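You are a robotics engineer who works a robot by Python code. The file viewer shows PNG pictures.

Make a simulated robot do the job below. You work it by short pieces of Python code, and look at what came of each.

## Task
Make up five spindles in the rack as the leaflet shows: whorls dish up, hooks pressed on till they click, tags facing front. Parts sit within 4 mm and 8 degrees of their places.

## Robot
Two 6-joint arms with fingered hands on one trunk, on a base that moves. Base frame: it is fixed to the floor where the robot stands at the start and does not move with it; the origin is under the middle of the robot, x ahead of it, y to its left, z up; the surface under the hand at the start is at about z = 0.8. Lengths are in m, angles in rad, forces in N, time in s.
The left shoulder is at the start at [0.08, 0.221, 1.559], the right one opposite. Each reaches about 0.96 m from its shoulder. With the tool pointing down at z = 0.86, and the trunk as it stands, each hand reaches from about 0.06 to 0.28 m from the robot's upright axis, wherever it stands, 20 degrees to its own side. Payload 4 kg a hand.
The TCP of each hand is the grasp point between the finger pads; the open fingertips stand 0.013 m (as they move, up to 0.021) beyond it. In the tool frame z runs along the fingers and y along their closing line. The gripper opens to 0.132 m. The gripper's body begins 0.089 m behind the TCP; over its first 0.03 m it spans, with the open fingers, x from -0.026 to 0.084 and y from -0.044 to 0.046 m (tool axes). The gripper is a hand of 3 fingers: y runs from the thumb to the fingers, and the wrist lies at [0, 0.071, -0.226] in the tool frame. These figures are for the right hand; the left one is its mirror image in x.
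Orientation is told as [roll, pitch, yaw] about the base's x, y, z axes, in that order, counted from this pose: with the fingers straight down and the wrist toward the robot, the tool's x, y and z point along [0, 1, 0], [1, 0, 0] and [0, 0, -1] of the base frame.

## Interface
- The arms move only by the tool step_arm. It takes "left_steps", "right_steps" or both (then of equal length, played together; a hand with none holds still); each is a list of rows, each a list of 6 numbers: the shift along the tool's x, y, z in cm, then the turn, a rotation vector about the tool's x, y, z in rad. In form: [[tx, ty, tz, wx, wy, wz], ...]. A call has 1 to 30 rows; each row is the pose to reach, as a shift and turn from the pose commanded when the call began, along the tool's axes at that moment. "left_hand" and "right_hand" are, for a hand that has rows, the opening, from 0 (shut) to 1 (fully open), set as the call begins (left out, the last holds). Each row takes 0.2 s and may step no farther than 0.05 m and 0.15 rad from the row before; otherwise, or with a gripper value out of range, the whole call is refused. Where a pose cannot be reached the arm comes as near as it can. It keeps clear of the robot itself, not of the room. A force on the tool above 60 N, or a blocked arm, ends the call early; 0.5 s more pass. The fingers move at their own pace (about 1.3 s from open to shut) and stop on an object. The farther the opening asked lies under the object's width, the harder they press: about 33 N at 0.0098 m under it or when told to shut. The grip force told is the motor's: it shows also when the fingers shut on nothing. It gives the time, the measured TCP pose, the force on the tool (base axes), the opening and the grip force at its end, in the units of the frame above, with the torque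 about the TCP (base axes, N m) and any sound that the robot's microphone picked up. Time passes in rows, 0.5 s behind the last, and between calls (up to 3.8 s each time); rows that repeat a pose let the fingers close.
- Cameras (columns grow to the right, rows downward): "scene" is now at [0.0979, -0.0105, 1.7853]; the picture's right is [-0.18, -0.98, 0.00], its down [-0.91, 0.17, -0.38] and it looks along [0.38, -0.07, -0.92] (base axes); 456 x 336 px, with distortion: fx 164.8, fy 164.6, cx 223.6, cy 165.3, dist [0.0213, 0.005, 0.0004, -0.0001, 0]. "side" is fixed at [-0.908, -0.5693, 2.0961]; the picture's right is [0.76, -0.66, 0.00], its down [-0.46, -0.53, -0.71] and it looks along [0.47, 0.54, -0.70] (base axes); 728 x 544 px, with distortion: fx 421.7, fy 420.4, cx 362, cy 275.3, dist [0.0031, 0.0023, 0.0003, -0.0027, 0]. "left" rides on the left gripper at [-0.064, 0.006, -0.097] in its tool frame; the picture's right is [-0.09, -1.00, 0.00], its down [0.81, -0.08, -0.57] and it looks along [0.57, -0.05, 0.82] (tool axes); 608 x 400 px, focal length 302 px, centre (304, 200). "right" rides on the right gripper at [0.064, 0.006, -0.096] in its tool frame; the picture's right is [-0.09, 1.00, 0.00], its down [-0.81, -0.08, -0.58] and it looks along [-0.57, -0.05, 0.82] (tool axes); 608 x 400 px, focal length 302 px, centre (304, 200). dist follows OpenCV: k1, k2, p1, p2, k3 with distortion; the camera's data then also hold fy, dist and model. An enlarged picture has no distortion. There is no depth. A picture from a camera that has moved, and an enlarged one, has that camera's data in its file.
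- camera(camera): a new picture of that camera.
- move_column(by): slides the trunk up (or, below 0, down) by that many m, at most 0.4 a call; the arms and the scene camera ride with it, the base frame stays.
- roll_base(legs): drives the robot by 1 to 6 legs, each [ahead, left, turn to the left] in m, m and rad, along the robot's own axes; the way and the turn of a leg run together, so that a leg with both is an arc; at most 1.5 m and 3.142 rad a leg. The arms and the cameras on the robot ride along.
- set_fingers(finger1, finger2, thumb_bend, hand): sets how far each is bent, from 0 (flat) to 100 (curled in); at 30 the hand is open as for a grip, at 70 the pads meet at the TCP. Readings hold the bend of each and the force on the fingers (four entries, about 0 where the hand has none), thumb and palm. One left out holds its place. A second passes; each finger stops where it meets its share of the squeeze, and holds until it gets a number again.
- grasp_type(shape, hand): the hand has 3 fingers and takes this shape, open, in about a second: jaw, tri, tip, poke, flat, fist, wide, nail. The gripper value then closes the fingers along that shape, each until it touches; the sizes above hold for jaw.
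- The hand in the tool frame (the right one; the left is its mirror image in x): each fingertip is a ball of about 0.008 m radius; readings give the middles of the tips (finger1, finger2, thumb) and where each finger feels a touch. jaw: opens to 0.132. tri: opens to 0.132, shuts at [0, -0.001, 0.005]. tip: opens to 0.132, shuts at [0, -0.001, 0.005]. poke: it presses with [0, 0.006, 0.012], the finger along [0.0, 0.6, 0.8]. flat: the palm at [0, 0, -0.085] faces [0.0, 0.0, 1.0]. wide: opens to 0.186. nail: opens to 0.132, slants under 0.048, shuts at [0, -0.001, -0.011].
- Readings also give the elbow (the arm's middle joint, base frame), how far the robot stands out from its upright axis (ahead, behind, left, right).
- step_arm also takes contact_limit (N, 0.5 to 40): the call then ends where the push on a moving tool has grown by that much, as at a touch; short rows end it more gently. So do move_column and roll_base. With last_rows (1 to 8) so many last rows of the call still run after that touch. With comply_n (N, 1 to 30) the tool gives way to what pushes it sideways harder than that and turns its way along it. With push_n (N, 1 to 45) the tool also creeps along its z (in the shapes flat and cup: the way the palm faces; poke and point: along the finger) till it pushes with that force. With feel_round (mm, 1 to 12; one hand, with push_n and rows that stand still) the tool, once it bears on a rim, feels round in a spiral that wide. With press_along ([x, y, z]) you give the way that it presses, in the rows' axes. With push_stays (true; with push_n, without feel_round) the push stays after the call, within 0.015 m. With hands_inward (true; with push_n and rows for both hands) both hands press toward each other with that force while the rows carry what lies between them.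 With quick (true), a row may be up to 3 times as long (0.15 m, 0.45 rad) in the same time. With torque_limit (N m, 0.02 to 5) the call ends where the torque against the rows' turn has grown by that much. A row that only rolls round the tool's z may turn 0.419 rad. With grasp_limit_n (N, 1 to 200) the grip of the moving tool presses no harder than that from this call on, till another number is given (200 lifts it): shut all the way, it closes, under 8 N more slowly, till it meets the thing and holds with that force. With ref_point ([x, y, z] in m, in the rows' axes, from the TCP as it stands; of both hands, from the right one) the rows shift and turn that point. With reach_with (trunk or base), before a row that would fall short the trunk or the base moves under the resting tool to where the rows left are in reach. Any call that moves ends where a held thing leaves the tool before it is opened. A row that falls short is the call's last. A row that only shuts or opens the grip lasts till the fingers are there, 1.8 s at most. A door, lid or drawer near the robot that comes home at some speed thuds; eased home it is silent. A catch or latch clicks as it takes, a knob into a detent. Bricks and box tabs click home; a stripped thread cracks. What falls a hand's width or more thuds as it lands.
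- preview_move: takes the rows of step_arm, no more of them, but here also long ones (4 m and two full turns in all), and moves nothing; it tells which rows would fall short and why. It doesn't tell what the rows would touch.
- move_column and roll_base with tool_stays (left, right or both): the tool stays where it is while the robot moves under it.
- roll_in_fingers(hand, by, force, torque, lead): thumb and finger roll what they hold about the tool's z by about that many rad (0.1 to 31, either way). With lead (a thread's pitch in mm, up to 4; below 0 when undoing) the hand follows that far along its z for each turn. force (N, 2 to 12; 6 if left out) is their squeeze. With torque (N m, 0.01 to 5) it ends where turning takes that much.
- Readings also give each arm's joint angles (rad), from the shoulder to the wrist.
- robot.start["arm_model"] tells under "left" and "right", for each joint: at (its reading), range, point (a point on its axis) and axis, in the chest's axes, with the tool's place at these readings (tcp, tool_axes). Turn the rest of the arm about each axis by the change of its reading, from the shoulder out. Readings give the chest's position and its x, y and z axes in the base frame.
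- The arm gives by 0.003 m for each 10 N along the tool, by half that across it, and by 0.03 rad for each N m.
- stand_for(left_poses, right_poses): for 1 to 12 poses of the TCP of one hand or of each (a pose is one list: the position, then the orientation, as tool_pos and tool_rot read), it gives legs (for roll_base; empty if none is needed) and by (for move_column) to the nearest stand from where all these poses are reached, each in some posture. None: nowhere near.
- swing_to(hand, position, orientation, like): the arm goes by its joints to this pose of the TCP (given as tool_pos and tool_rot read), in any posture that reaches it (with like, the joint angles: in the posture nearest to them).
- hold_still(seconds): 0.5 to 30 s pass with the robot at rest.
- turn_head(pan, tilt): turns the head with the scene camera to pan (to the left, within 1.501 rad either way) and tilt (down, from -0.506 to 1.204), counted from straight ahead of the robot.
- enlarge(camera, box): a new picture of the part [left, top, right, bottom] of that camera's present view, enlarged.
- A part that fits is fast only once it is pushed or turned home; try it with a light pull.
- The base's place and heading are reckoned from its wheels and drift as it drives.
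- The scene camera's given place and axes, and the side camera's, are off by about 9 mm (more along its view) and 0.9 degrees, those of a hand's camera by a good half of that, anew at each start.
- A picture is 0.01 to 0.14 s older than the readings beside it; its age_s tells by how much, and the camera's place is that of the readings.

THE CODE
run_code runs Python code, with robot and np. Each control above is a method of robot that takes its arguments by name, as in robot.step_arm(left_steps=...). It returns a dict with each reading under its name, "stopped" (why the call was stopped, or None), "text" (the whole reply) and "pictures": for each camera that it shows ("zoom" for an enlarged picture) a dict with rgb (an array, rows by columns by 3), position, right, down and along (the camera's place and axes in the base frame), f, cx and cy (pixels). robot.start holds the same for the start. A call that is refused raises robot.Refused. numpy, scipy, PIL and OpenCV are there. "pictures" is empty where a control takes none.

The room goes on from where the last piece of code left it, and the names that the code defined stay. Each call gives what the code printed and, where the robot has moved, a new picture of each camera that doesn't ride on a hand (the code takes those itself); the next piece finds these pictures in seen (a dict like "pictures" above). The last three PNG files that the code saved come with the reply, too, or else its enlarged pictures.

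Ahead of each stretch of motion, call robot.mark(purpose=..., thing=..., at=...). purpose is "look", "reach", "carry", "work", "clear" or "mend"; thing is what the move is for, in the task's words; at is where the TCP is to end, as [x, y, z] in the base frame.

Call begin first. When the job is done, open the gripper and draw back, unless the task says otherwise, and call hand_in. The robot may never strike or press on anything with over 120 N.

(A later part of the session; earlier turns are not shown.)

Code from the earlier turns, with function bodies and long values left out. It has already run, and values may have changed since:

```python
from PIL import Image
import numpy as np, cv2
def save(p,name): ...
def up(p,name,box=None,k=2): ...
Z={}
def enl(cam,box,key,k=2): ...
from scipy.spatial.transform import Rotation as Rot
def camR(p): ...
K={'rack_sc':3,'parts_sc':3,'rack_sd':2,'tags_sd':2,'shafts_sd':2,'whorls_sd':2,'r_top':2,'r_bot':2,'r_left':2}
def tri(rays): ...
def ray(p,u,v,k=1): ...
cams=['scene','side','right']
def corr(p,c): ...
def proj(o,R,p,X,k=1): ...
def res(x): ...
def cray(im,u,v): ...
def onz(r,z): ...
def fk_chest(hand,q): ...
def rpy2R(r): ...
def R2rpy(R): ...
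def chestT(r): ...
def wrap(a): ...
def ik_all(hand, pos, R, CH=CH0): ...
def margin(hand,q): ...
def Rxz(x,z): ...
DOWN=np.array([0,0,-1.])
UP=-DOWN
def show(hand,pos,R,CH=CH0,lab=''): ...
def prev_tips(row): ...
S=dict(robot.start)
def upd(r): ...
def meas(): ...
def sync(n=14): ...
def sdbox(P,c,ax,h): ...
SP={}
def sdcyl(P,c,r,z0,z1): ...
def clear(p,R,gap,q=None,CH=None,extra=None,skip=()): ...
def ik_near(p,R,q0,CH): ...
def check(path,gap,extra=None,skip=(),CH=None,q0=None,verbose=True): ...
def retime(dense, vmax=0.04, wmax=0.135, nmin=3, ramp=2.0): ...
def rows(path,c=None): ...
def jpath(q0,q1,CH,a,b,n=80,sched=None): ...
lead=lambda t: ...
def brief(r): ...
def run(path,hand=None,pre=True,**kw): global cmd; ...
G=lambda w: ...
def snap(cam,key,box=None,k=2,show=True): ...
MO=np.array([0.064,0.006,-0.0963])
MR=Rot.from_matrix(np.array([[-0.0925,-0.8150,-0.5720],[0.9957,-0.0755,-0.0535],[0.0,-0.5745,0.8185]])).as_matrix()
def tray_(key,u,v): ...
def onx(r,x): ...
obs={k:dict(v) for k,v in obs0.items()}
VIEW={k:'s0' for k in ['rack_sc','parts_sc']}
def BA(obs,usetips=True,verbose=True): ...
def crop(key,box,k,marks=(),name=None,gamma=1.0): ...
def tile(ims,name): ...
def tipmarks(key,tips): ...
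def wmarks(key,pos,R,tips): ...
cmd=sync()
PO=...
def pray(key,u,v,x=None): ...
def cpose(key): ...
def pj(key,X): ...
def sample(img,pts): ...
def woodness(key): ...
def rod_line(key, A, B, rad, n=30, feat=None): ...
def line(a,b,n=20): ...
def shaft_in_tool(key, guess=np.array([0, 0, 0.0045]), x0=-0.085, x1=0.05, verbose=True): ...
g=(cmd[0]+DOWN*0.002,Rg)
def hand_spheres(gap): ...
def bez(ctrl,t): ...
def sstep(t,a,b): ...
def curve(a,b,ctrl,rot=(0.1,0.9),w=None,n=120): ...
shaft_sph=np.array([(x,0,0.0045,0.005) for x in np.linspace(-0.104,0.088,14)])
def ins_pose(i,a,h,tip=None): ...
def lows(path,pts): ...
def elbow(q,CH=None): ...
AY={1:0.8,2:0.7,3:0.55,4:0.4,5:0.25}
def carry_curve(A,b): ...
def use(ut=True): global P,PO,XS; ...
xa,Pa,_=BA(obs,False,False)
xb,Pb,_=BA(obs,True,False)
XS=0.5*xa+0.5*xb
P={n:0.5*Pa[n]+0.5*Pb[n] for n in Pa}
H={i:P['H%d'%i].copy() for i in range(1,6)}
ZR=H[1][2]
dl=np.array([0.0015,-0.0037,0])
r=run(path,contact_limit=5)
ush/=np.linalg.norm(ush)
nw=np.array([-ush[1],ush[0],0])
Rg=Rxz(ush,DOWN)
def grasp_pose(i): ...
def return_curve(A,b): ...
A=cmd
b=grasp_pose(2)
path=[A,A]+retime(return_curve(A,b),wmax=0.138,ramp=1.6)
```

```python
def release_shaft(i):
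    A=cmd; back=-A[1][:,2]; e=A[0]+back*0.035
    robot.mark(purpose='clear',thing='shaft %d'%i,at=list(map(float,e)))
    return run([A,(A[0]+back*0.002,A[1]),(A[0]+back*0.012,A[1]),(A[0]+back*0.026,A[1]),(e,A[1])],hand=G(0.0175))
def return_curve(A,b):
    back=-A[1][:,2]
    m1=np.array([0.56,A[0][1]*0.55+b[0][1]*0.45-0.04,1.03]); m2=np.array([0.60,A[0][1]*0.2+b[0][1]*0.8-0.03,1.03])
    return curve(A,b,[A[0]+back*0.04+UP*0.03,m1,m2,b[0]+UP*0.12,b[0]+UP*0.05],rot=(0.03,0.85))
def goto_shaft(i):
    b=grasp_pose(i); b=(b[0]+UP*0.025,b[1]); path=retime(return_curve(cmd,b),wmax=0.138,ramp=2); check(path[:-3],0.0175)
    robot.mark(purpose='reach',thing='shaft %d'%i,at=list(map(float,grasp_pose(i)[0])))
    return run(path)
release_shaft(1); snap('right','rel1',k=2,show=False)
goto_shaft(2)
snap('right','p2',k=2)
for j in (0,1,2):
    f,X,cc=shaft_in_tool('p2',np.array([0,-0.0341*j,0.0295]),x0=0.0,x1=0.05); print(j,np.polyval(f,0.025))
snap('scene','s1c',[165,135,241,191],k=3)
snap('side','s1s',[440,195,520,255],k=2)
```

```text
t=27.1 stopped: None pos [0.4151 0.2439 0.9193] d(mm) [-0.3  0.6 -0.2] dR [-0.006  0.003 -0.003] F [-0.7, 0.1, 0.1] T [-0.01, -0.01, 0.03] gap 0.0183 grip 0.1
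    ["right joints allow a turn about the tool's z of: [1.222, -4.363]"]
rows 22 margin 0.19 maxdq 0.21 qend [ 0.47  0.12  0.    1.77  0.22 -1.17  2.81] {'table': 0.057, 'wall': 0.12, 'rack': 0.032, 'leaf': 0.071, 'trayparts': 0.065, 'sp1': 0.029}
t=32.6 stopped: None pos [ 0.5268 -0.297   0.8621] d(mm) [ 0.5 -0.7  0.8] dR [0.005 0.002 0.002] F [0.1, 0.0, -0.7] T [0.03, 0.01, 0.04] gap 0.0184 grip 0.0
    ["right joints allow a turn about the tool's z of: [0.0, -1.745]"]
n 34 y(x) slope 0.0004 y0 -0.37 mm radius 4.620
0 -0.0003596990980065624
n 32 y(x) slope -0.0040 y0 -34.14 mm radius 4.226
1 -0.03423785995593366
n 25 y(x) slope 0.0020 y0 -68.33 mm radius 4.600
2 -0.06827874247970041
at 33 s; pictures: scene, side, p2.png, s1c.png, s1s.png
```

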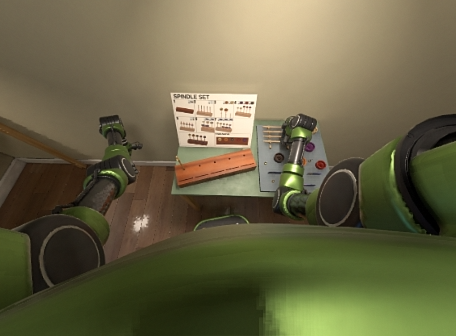

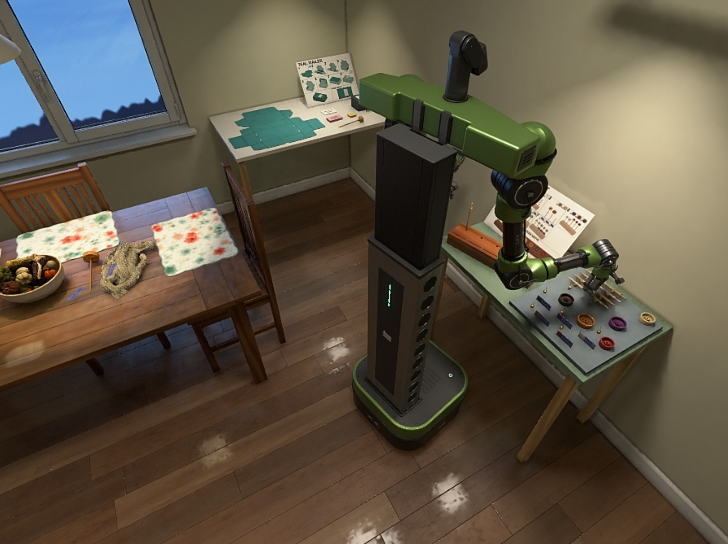

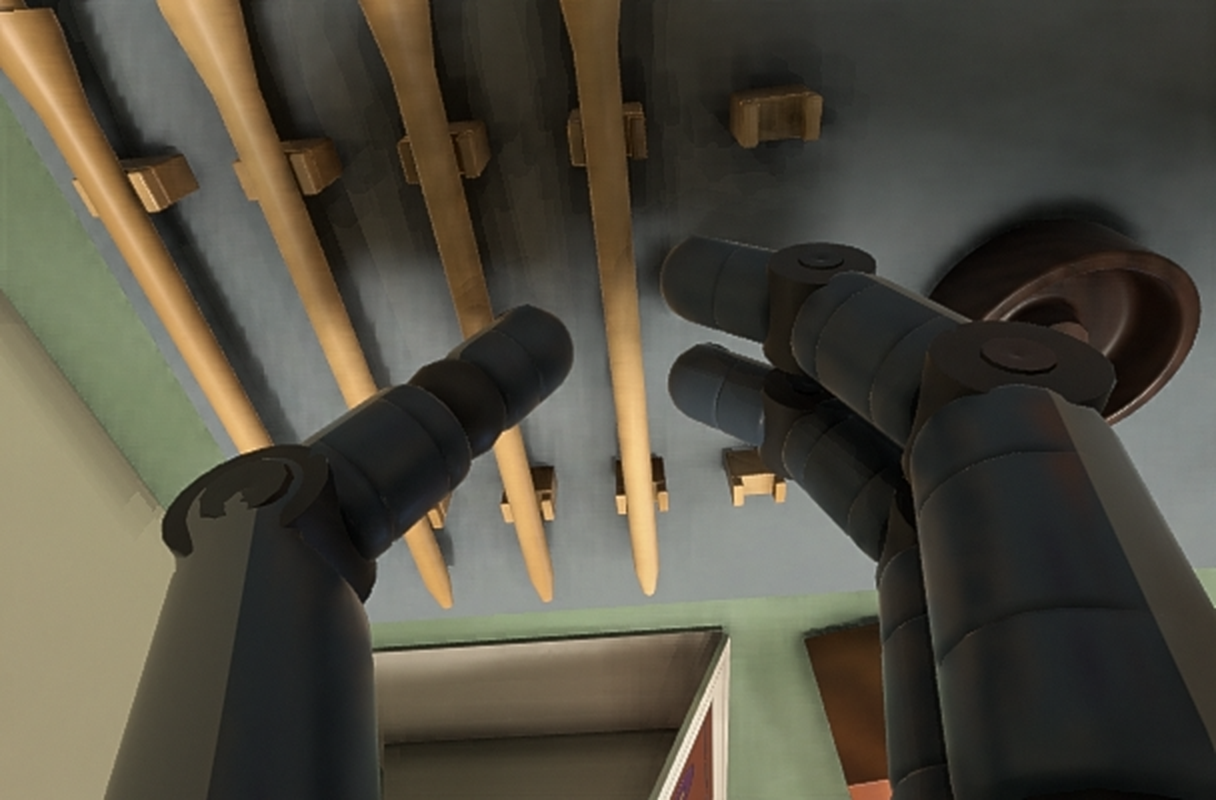

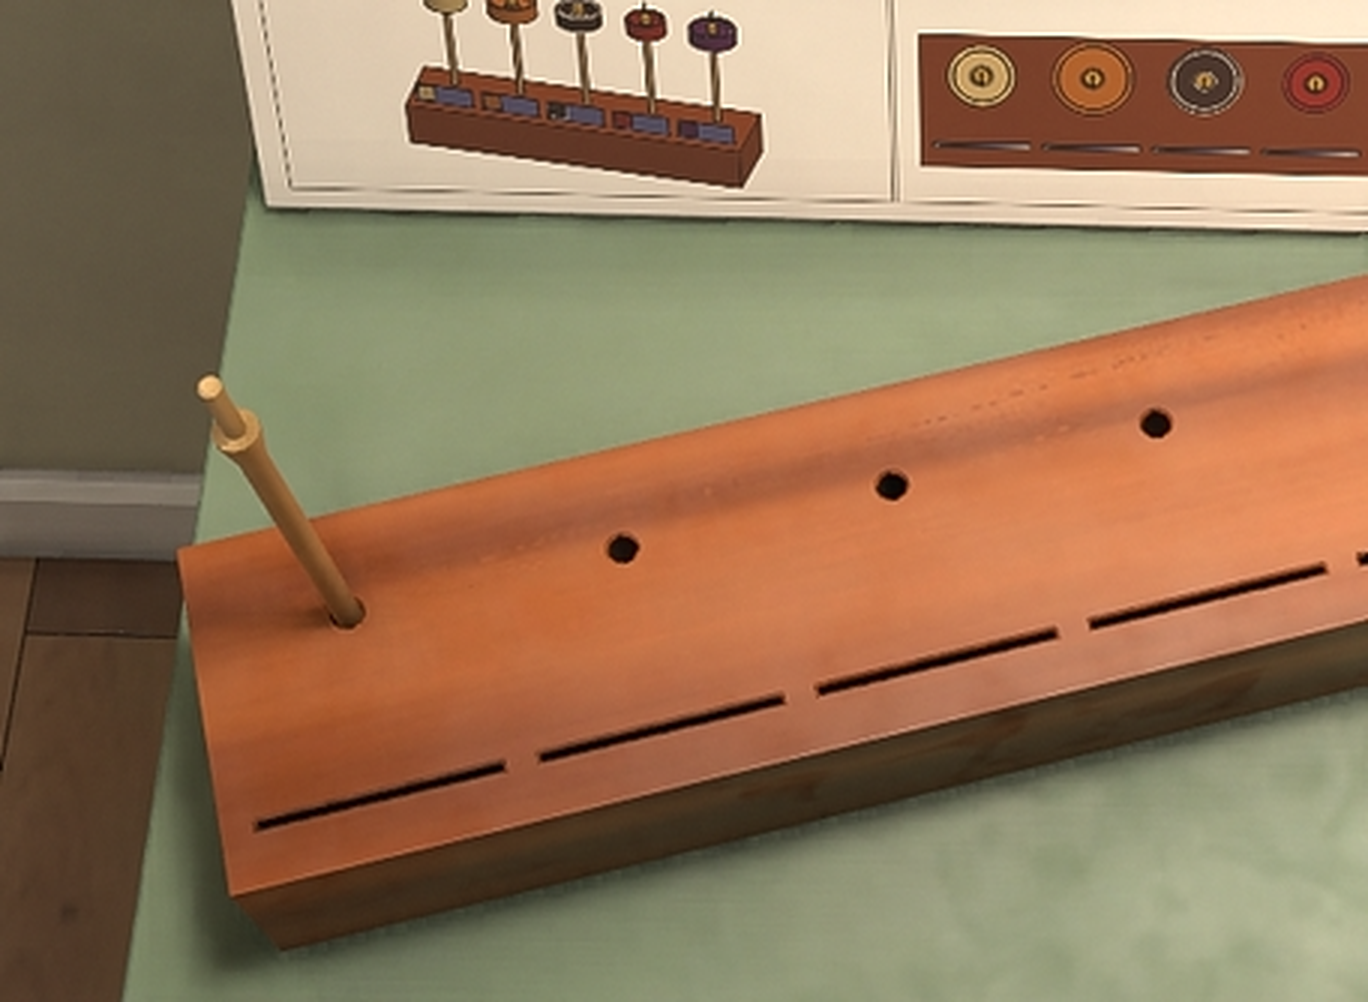

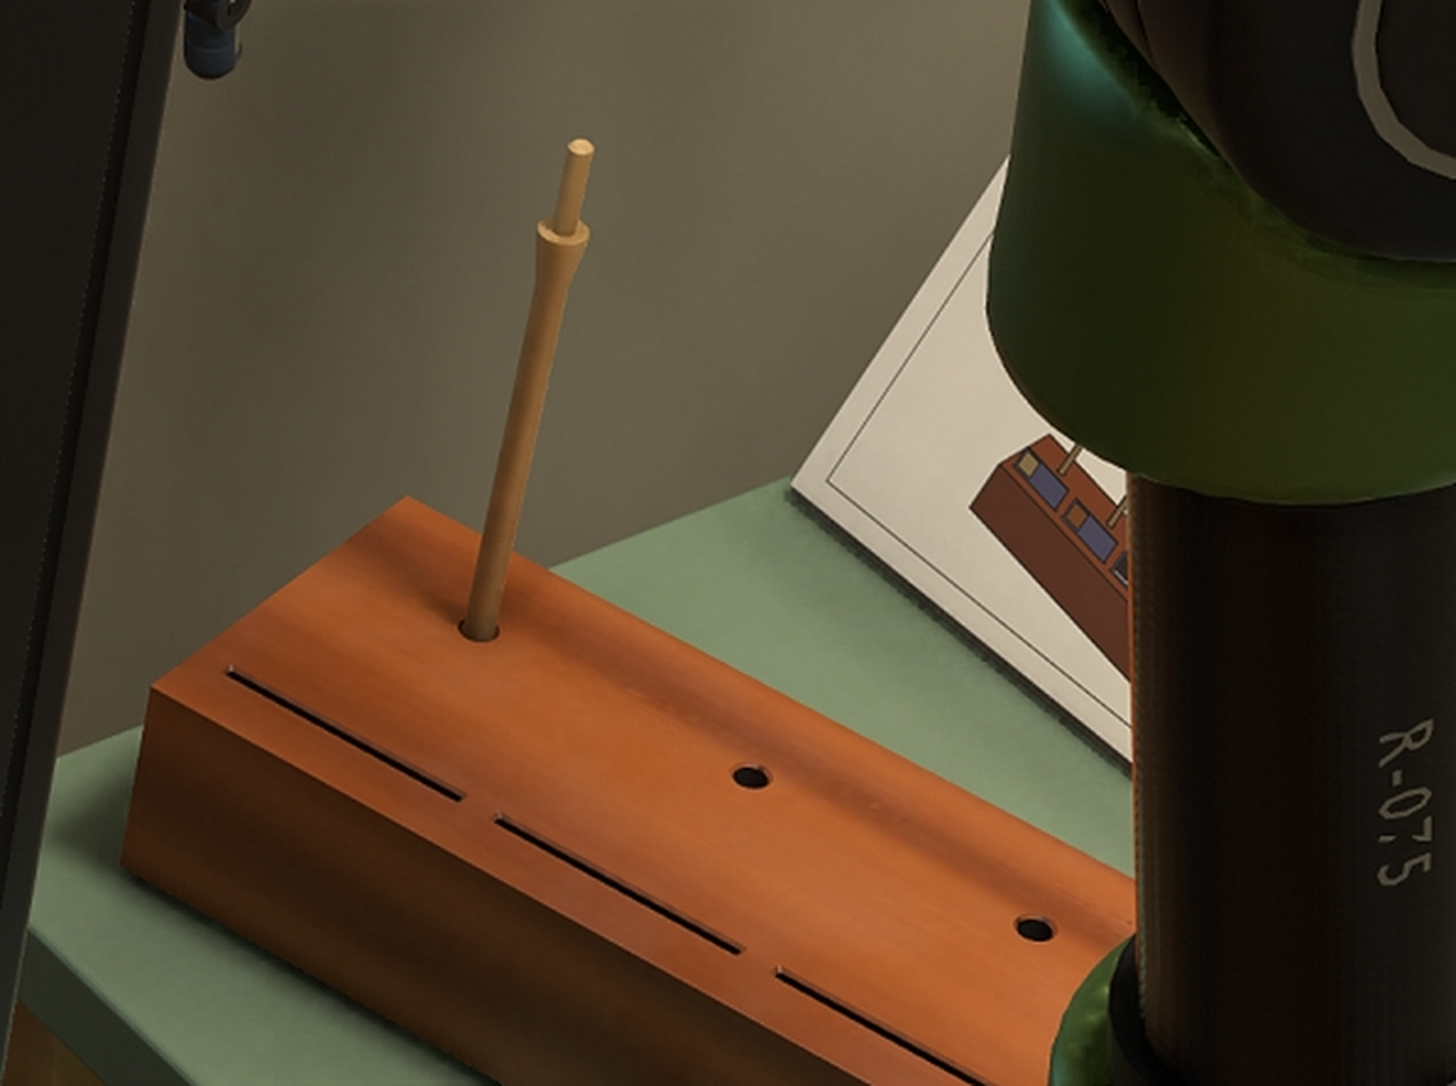

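```python
top=tri([pray('s1c',209,386),pray('s1s',581,146)]); sh=tri([pray('s1c',237,430),pray('s1s',563,232)]); h2=tri([pray('s1c',623,548),pray('s1s',751,777)]); h1=tri([pray('s1c',347,613),pray('s1s',479,630)])
print(top-h1,sh-h1,h1-H[1],h2-H[2])
def grip_shaft(i,dy=0.0,dz=0.0):
    b=grasp_pose(i); b=(b[0]+Rg[:,1]*dy+UP*dz,b[1])
    run(retime(line(cmd,b),vmax=0.009,ramp=1))
    return run([b]*3,hand=0.0,grasp_limit_n=14)
r=grip_shaft(2); print(S['right_fingertips'],S['right_finger forces'])
snap('right','g2d',[255,110,385,225],k=2,show=False)
a=np.asarray(Z['g2d']['rgb']).astype(float)/255; Image.fromarray((a**0.55*255).astype(np.uint8)).resize((1216,800),Image.LANCZOS).save('a.png')
```

```text
[0.0026 0.0017 0.147 ] [0.002  0.0012 0.1222] [-0.      0.0002  0.0009] [-0.0003  0.0001  0.0008]
t=33.9 stopped: None pos [ 0.5261 -0.2969  0.8378] d(mm) [-0.2 -0.6  1.5] dR [0.005 0.002 0.002] F [-0.1, 0.7, 0.7] T [0.0, 0.02, -0.02] gap 0.0186 grip 0.0
    ["right joints allow a turn about the tool's z of: [0.0, -2.094]"]
t=35.9 stopped: None pos [ 0.526  -0.2969  0.8376] d(mm) [-0.3 -0.6  1.3] dR [0.005 0.002 0.002] F [0.1, 0.3, 0.4] T [0.01, 0.02, -0.03] gap 0.0001 grip 14.5
    ["right joints allow a turn about the tool's z of: [0.0, -2.094]"]
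[[0.012, 0.0039, 0.0053], [-0.0121, 0.0038, 0.0051], [0.0001, -0.0053, 0.003]] [0.0, 0.1, 0.0, 0.0, 0.0, 0.1]
at 36 s; pictures: scene, side, a.png
```

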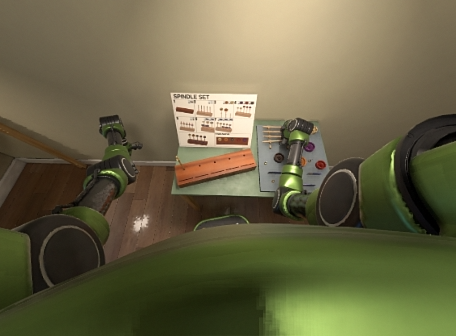

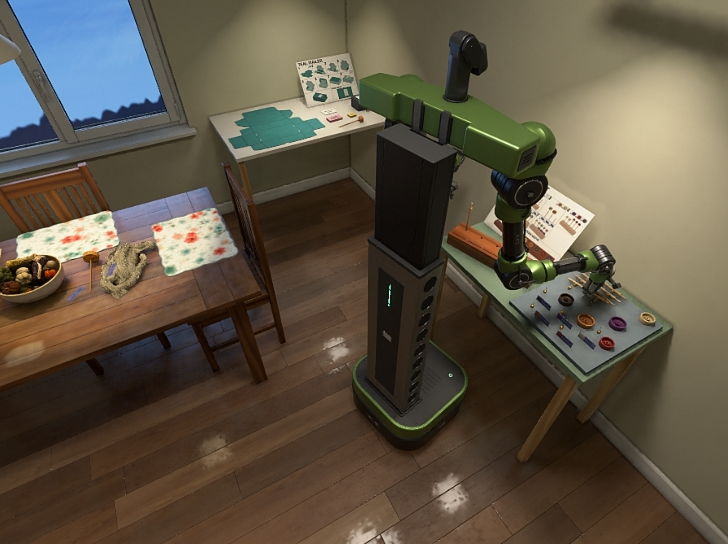

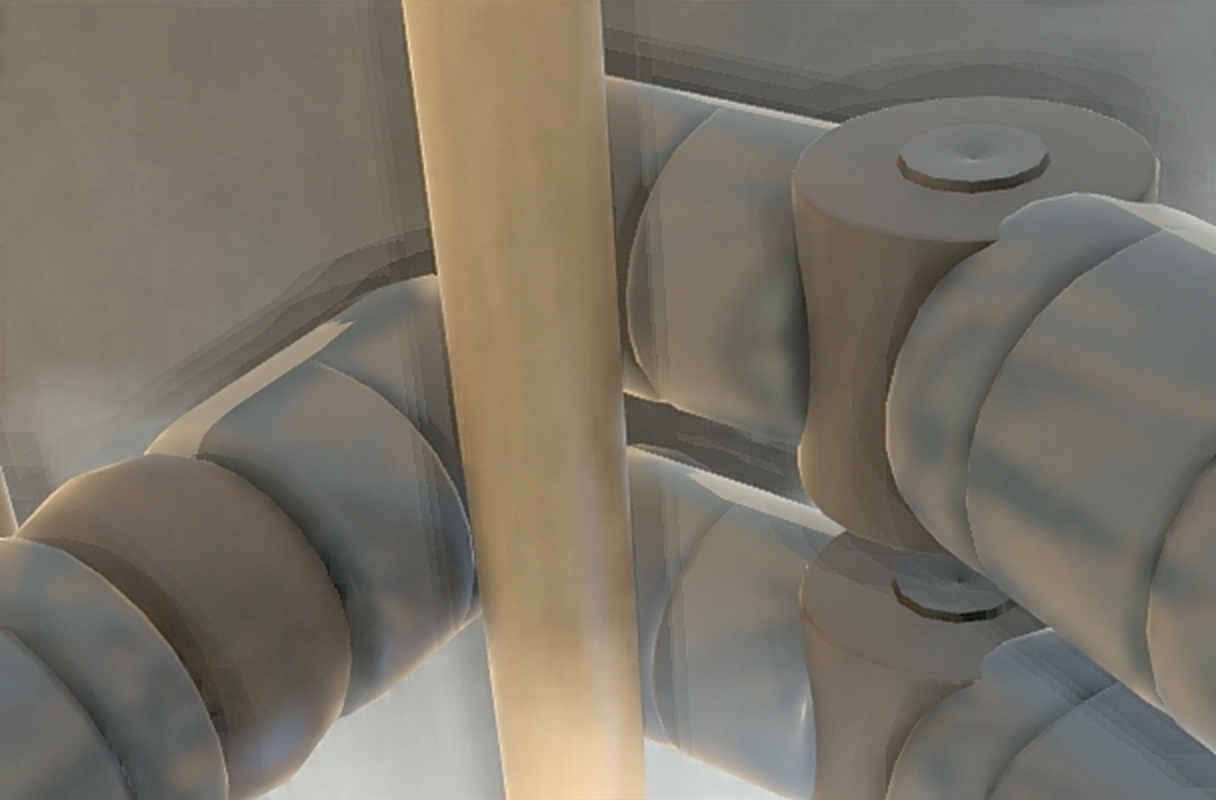

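```python
snap('right','g2e',k=2)
snap('side','g2s',[560,255,630,308],k=2)
for zz in (-0.012,-0.008): f,X,cc=shaft_in_tool('g2e',np.array([0,0,zz]),x0=-0.085,x1=0.04)
```

```text
n 27 y(x) slope 0.0079 y0 0.08 mm radius 3.658
n 29 y(x) slope 0.0081 y0 -0.02 mm radius 3.775
at 36 s; pictures: g2e.png, g2s.png
```

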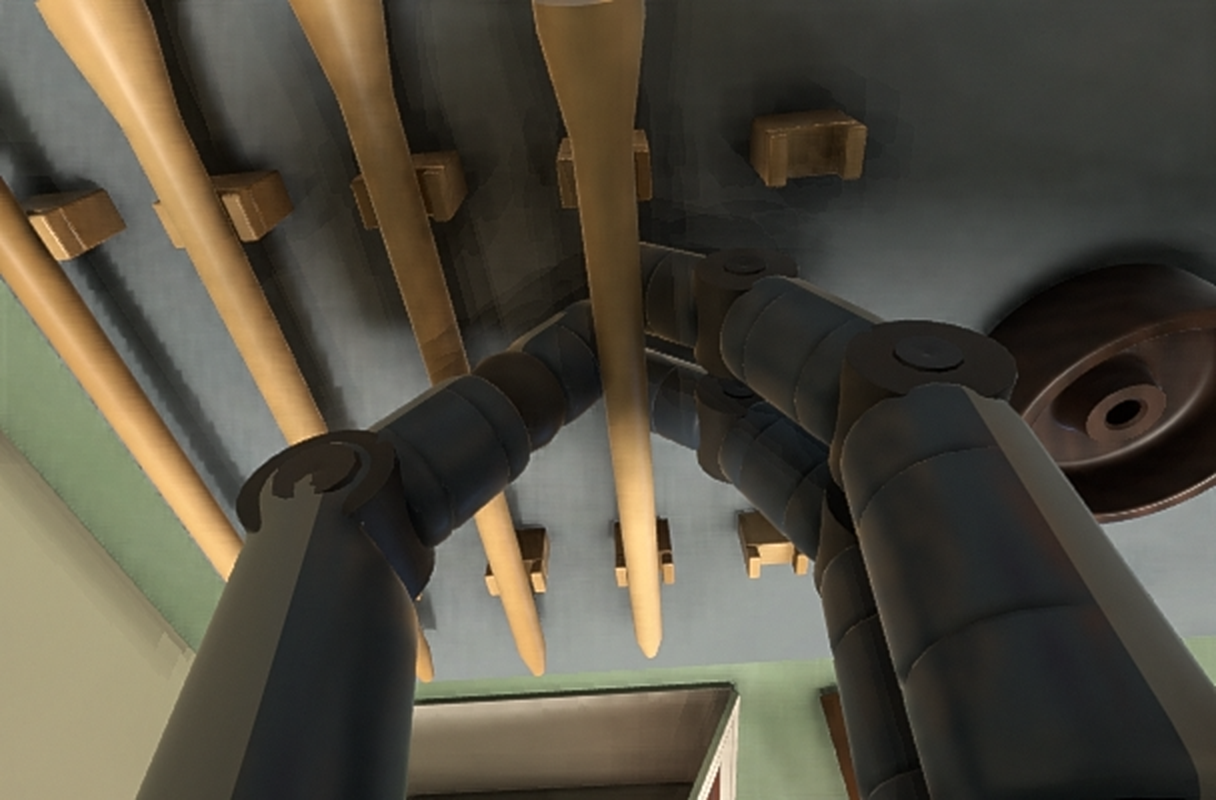

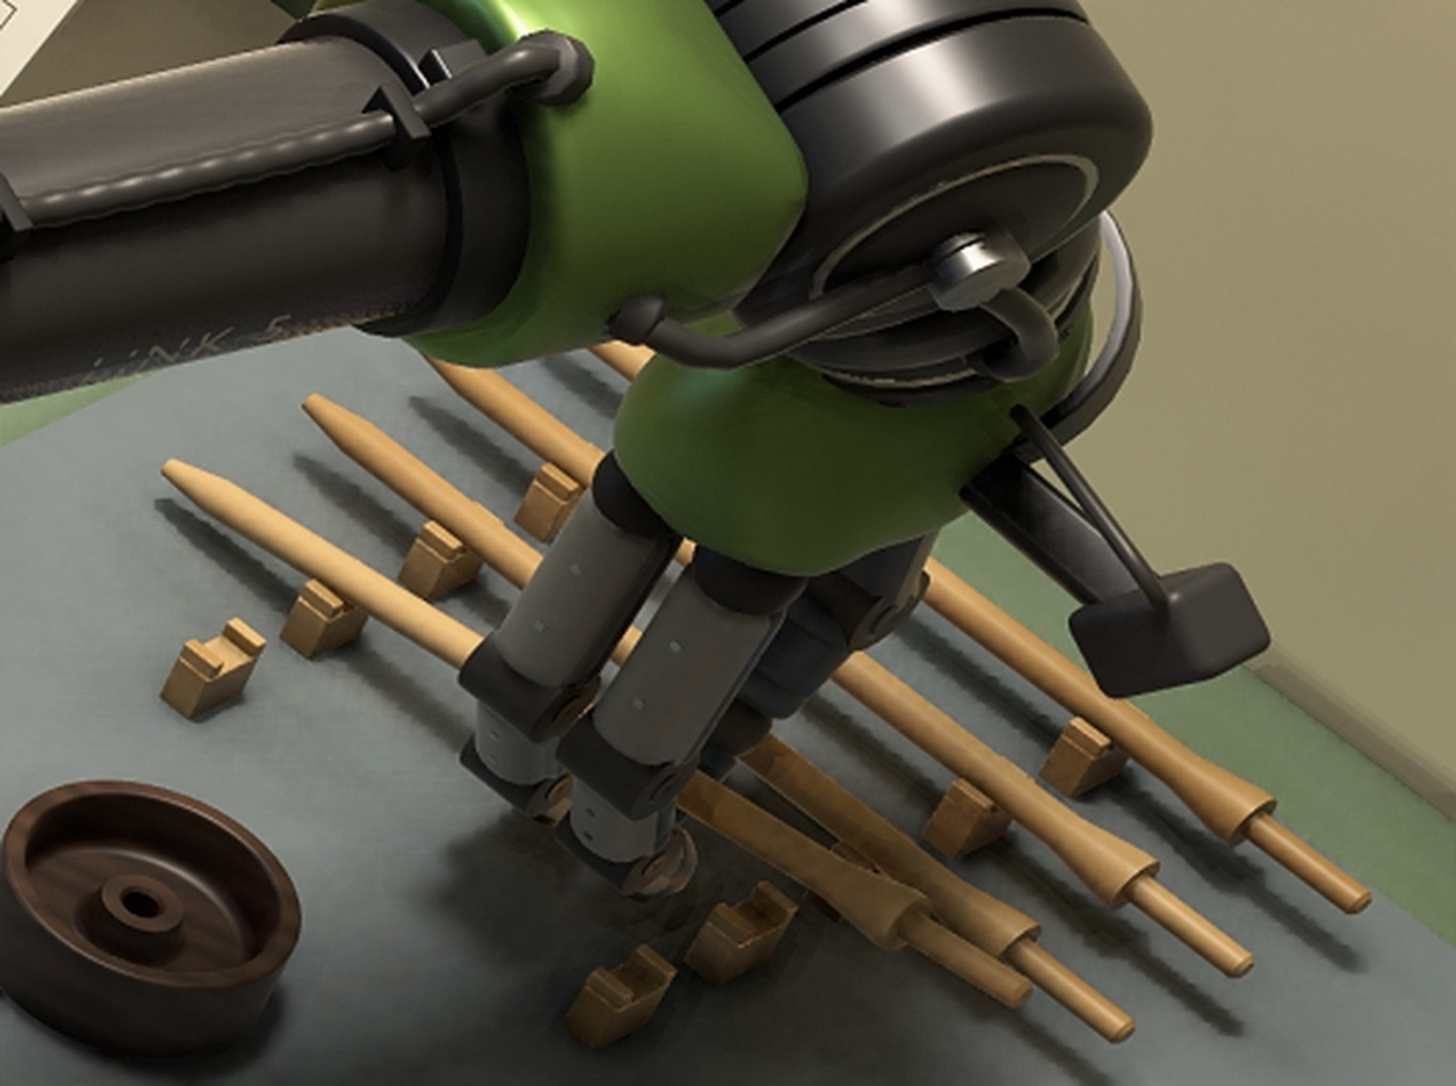

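```python
def depth_by_spacing(key,js,z0=0.006,x0=0.002,x1=0.028):
    ys=[]
    for j in js:
        f,X,cc=shaft_in_tool(key,np.array([0,-0.0341*j,z0]),x0=x0,x1=x1,verbose=False); ys.append(np.median(X[:,1]))
    sp=-np.polyfit(js,ys,1)[0]; cz=(MO+MR@XS[12:15])[2]; return ys,sp,(z0-cz)*0.03405/sp+cz
for key,js in (('g1',(0,1,2)),('g1c',(0,1,2)),('g1c',(1,2)),('g2e',(1,2)),('g2e',(1,2,3)),('g1c',(1,2,3))):
    try: print(key,depth_by_spacing(key,js))
    except Exception as e: print(key,e)
print('p2',depth_by_spacing('p2',(0,1,2),z0=0.03,x0=0.002,x1=0.035))
```

```text
g1 ([np.float64(-0.0006784683842625289), np.float64(-0.03363880782479148), np.float64(-0.06625689632696458)], np.float64(0.032789213971351025), np.float64(0.009963832981467469))
g1c ([np.float64(-0.0008579826400686801), np.float64(-0.034827230518609115), np.float64(-0.06781391951899729)], np.float64(0.03347796843946431), np.float64(0.0077614319120763026))
g1c ([np.float64(-0.034827230518609115), np.float64(-0.06781391951899729)], np.float64(0.03298668900038816), np.float64(0.009322970958967836))
g2e ([np.float64(-0.035706189689957736), np.float64(-0.07032241572804682)], np.float64(0.034616226038089074), np.float64(0.004313776708710082))
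g2e ([np.float64(-0.035706189689957736), np.float64(-0.07032241572804682), np.float64(-0.10571329692000442)], np.float64(0.03500355361502334), np.float64(0.0031917359181565658))
g1c ([np.float64(-0.034827230518609115), np.float64(-0.06781391951899729), np.float64(-0.1022450948653512)], np.float64(0.033708932173371044), np.float64(0.007043039423718367))
p2 ([np.float64(-0.00036164081701888016), np.float64(-0.03420388623577478), np.float64(-0.06855420704956681)], np.float64(0.034096283116273975), np.float64(0.029827488701107838))
at 36 s; pictures: none, as the robot has not moved
```

```python
def grasp_pose(i): 
    p=g[0]+nw*0.0341*(i-1); p[2]=0.8388; return (p,Rg)
b=grasp_pose(2)
robot.mark(purpose='mend',thing='shaft 2',at=list(map(float,b[0])))
run([cmd],hand=G(0.0035))
run([cmd,b],hand=G(0.015))
snap('right','g2f',k=2); snap('side','g2t',[560,255,630,308],k=2)
print(depth_by_spacing('g2f',(0,1,2)))
```

```text
t=36.9 stopped: None pos [ 0.526  -0.2968  0.8376] d(mm) [-0.3 -0.5  1.3] dR [0.005 0.002 0.002] F [0.6, 0.0, -0.5] T [0.03, 0.01, 0.0] gap 0.003 grip 0.1
    ["right joints allow a turn about the tool's z of: [0.0, -2.094]"]
t=38.2 stopped: None pos [ 0.5252 -0.2967  0.8387] d(mm) [-1.1 -0.4 -0.1] dR [0.004 0.    0.002] F [0.7, 0.5, -0.8] T [0.05, 0.01, 0.01] gap 0.0148 grip 0.0
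    ["right joints allow a turn about the tool's z of: [0.0, -1.92]"]
([np.float64(0.0006643013492143822), np.float64(-0.03398160519282866), np.float64(-0.06777248353427283)], np.float64(0.03421839244174362), np.float64(0.005492696385343415))
at 38 s; pictures: scene, side, g2f.png, g2t.png
```

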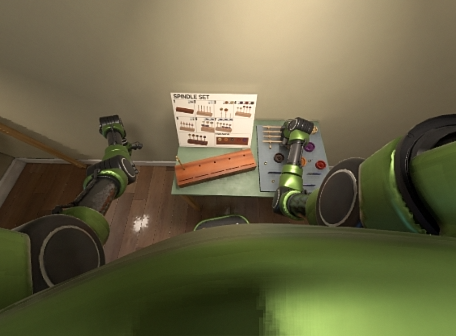

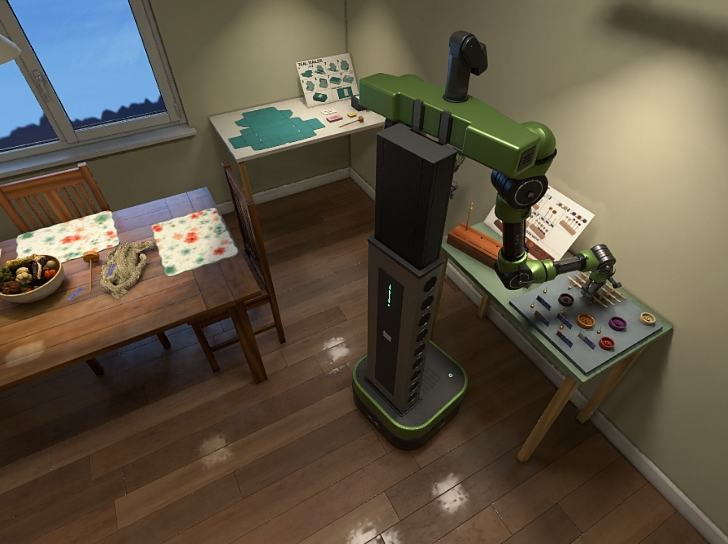

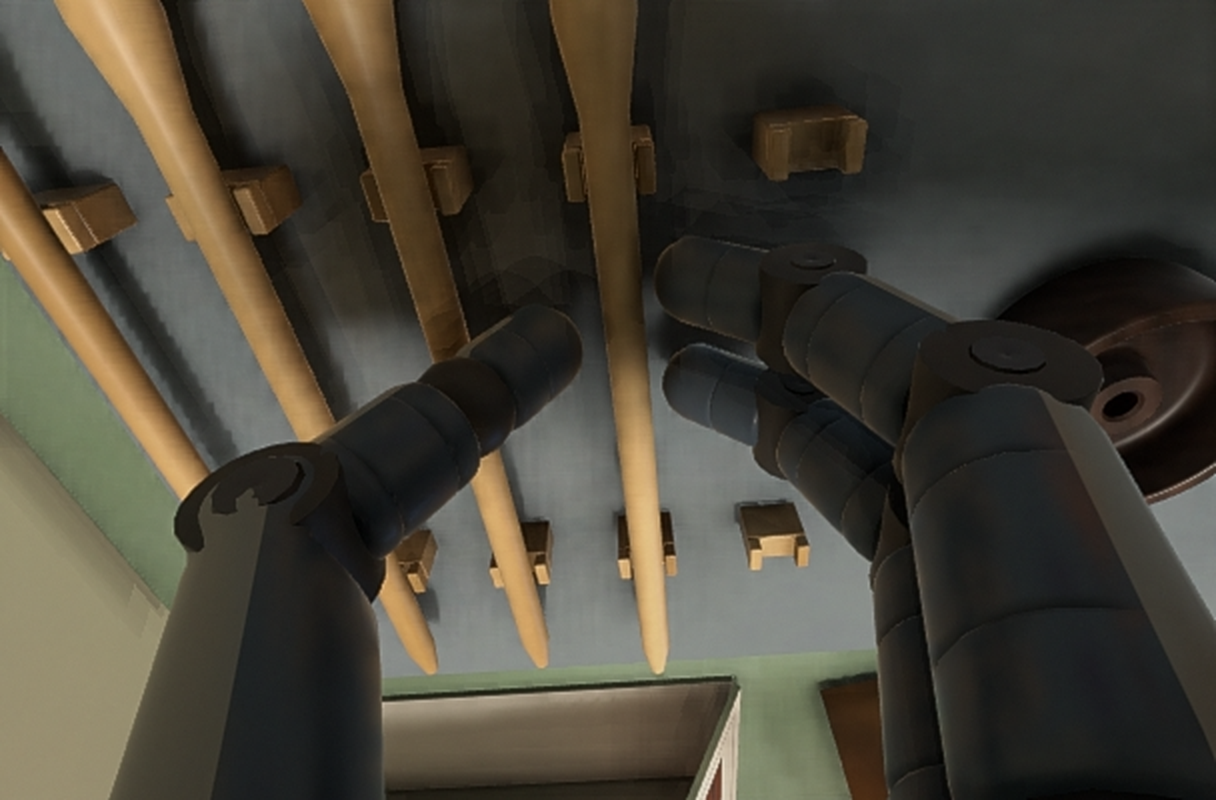

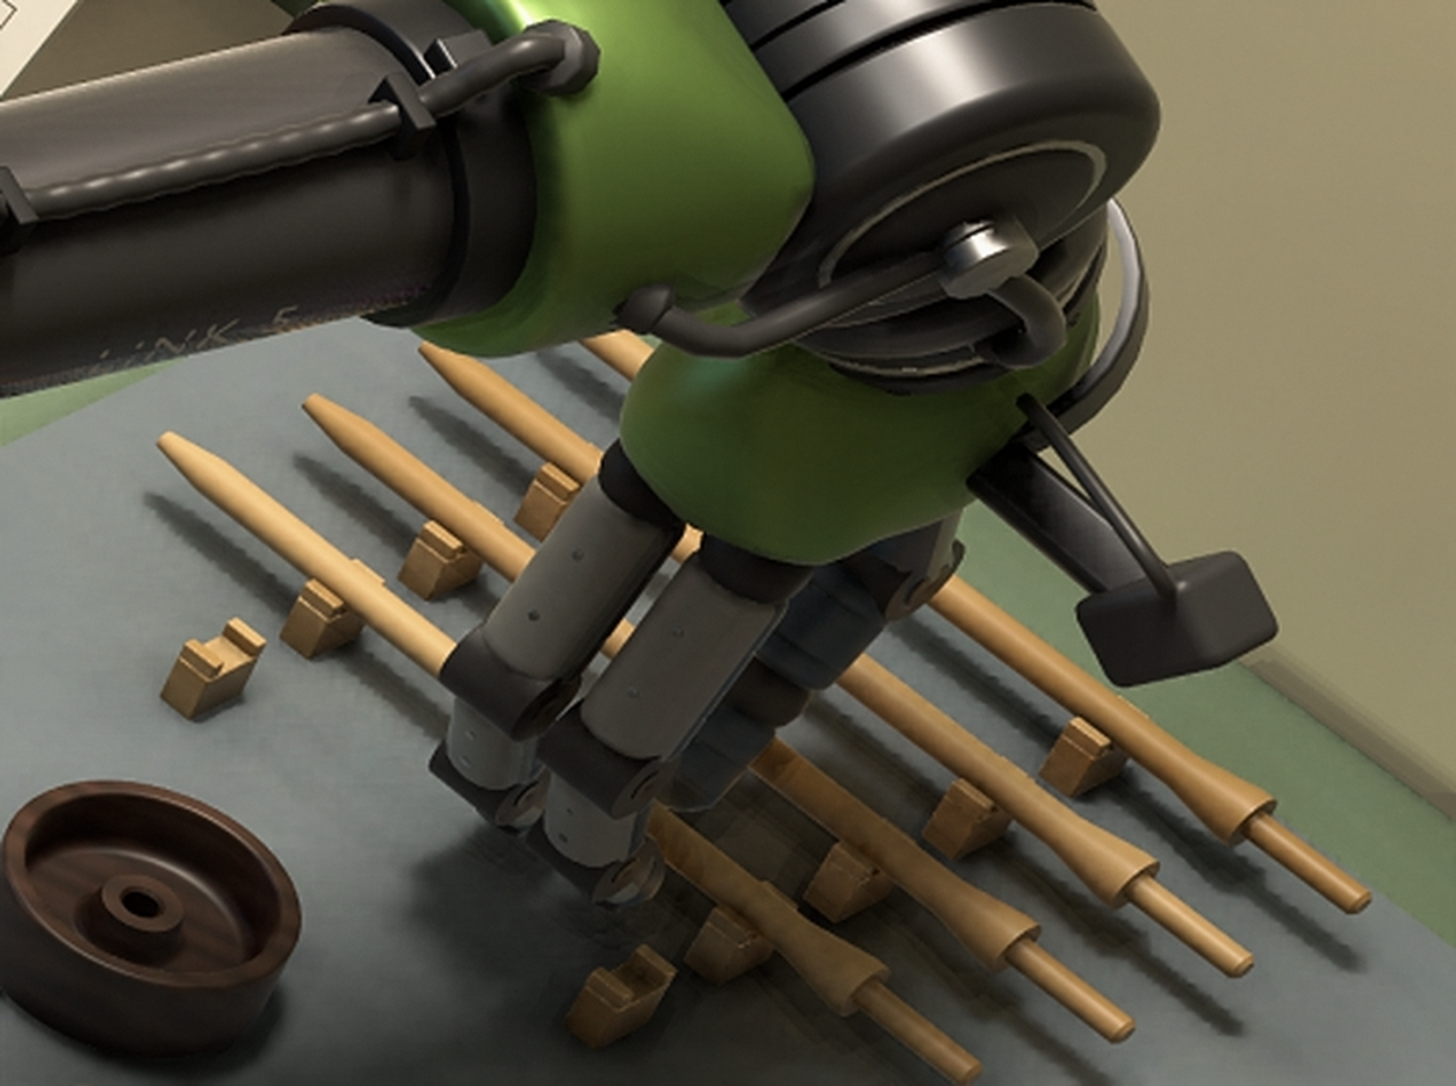

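```python
b=(cmd[0]+Rg[:,1]*0.0006,Rg)
robot.mark(purpose='reach',thing='shaft 2',at=list(map(float,b[0])))
r=run([b]*3,hand=0.0,grasp_limit_n=5); print(S['right_fingertips'],S['right_finger forces'])
def gsnap(key,box=[255,110,385,225],name='a.png',gm=0.55):
    snap('right',key,box,k=2,show=False)
    a=np.asarray(Z[key]['rgb']).astype(float)/255; Image.fromarray((a**gm*255).astype(np.uint8)).resize((1216,800),Image.LANCZOS).save(name)
gsnap('g2g'); snap('right','g2h',[205,262,415,400],k=2); snap('right','g2i',k=2,show=False)
```

```text
t=39.6 stopped: None pos [ 0.5247 -0.2962  0.8395] d(mm) [-1.  -0.   0.7] dR [0.005 0.002 0.002] F [0.0, -0.4, 0.8] T [0.0, 0.0, -0.01] gap 0.004 grip 4.8
    ["right joints allow a turn about the tool's z of: [0.0, -1.92]"]
[[0.0123, 0.0105, 0.005], [-0.012, 0.0104, 0.0049], [0.0001, -0.0109, 0.0039]] [2.8, 2.6, 0.0, 0.1, 5.3, 0.1]
at 40 s; pictures: scene, side, a.png, g2h.png
```

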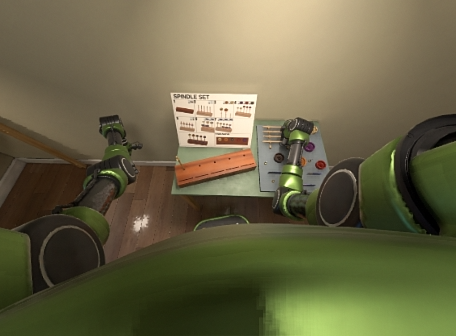

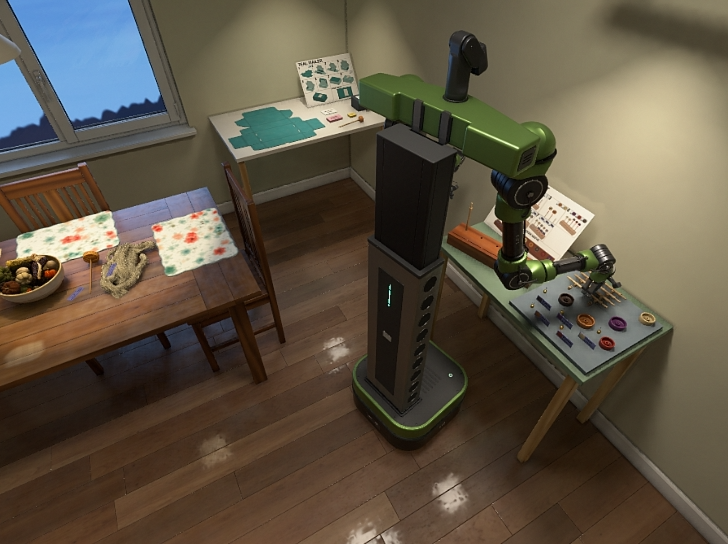

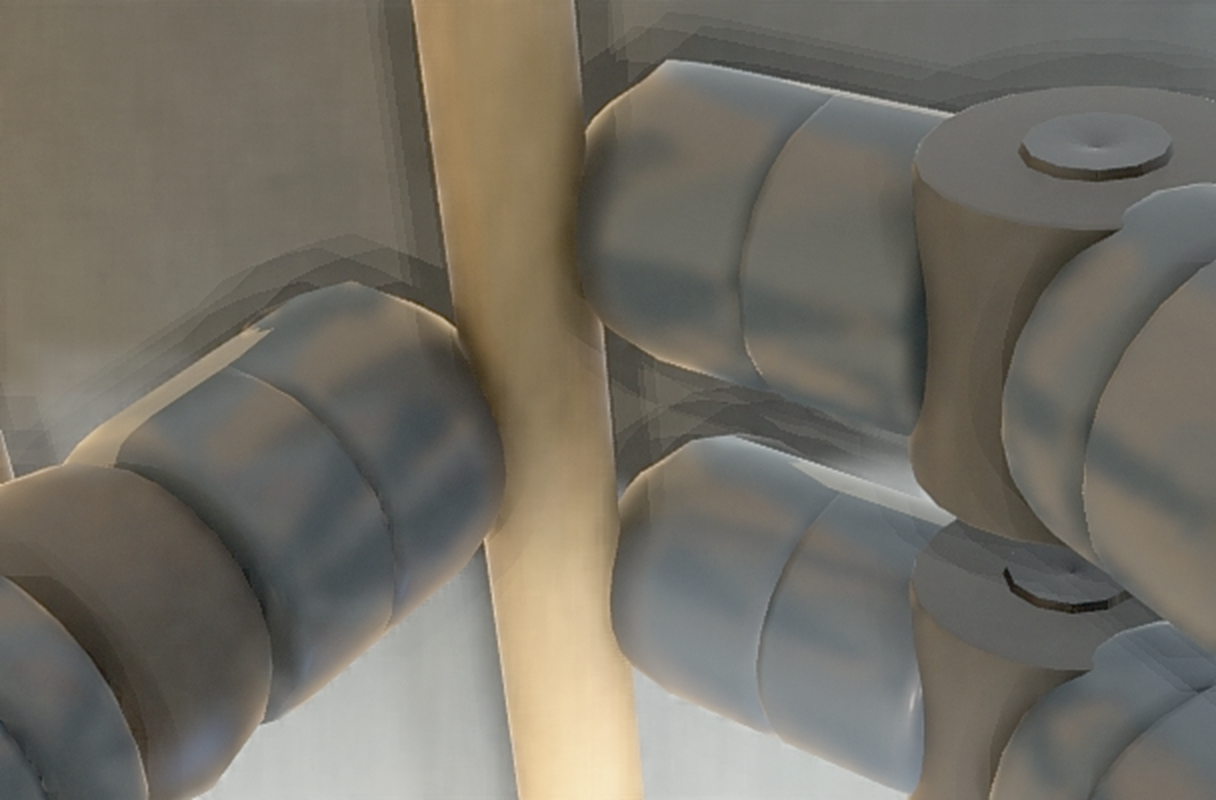

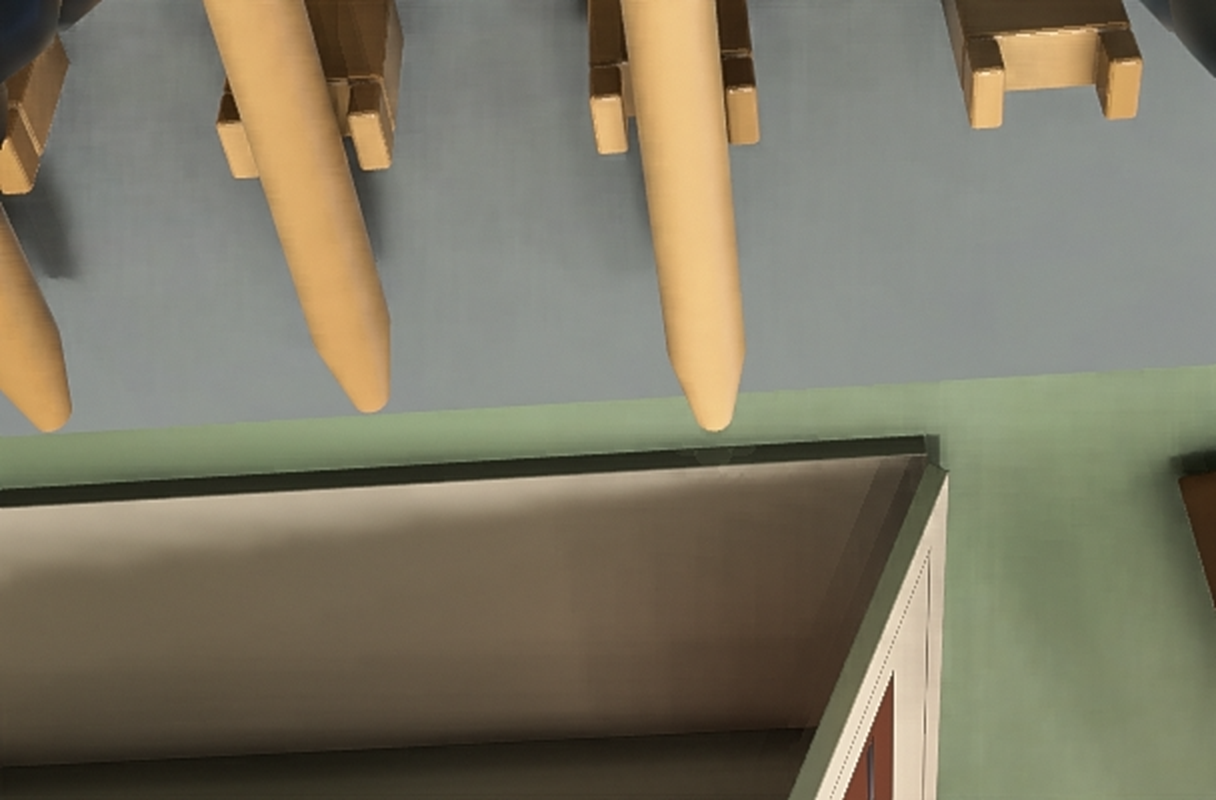

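```python
def toolray(key,u,v):
    c=XS[12:18]; o=MO+MR@c[:3]; R=MR@Rot.from_rotvec(c[3:]).as_matrix(); p=Z[key];k=K[key]
    d=R@np.array([(u/k-p['cx'])/p['f'],(v/k-p['cy'])/p['f'],1]); return o,d/np.linalg.norm(d)
print(onz(toolray('g2h',714,421),0.0062),onz(toolray('g1b',803,381),0.0095),onz(toolray('i1z',693,368),0.008))
def carry_shaft(i,tip):
    A=cmd; b=ins_pose(i,AY[i],0.014,tip)
    path=retime(carry_curve(A,b),wmax=0.135,ramp=2); check(path[3:],0.008,shaft_sph)
    robot.mark(purpose='carry',thing='shaft %d'%i,at=list(map(float,b[0]+DOWN*0.062)))
    r=run(path); print(S['right_fingertips'],S['right_finger forces'])
    snap('right','i%dz'%i,[205,262,415,400],k=2)
    c=pj_scene(H[i]+UP*0.05); snap('scene','i%dc'%i,[c[0]-38,c[1]-28,c[0]+38,c[1]+28],k=3)
def pj_scene(X,cam='scene'):
    p=robot.camera(camera=cam)['pictures'][cam]; o,R=corr(p,XS[6*cams.index(cam):][:6]); return proj(o,R,p,np.array(X))
carry_shaft(2,np.array([-0.117,-0.0005,0.0062]))
```

```text
[-0.1148 -0.      0.0062] [-0.1089 -0.0013  0.0095] [-0.1077 -0.0017  0.008 ]
rows 21 margin 0.39 maxdq 0.28 qend [-0.29 -0.33  0.    1.78  1.63 -1.11 -0.14] {'table': 0.084, 'wall': 0.128, 'rack': 0.022, 'leaf': 0.067, 'trayparts': 0.056, 'sp1': 0.058}
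t=45.6 stopped: None pos [0.4441 0.1886 0.9931] d(mm) [ 0.4 -0.4  0.6] dR [-0.001 -0.     0.002] F [0.2, -0.4, 0.1] T [-0.03, 0.0, 0.02] gap 0.0035 grip 4.8
    ["right joints allow a turn about the tool's z of: [1.396, -4.189]"]
[[0.0123, 0.0105, 0.005], [-0.012, 0.0104, 0.0049], [0.0001, -0.0109, 0.0039]] [2.7, 2.7, 0.0, 0.0, 5.4, 0.0]
at 46 s; pictures: scene, side, i2z.png, i2c.png
```

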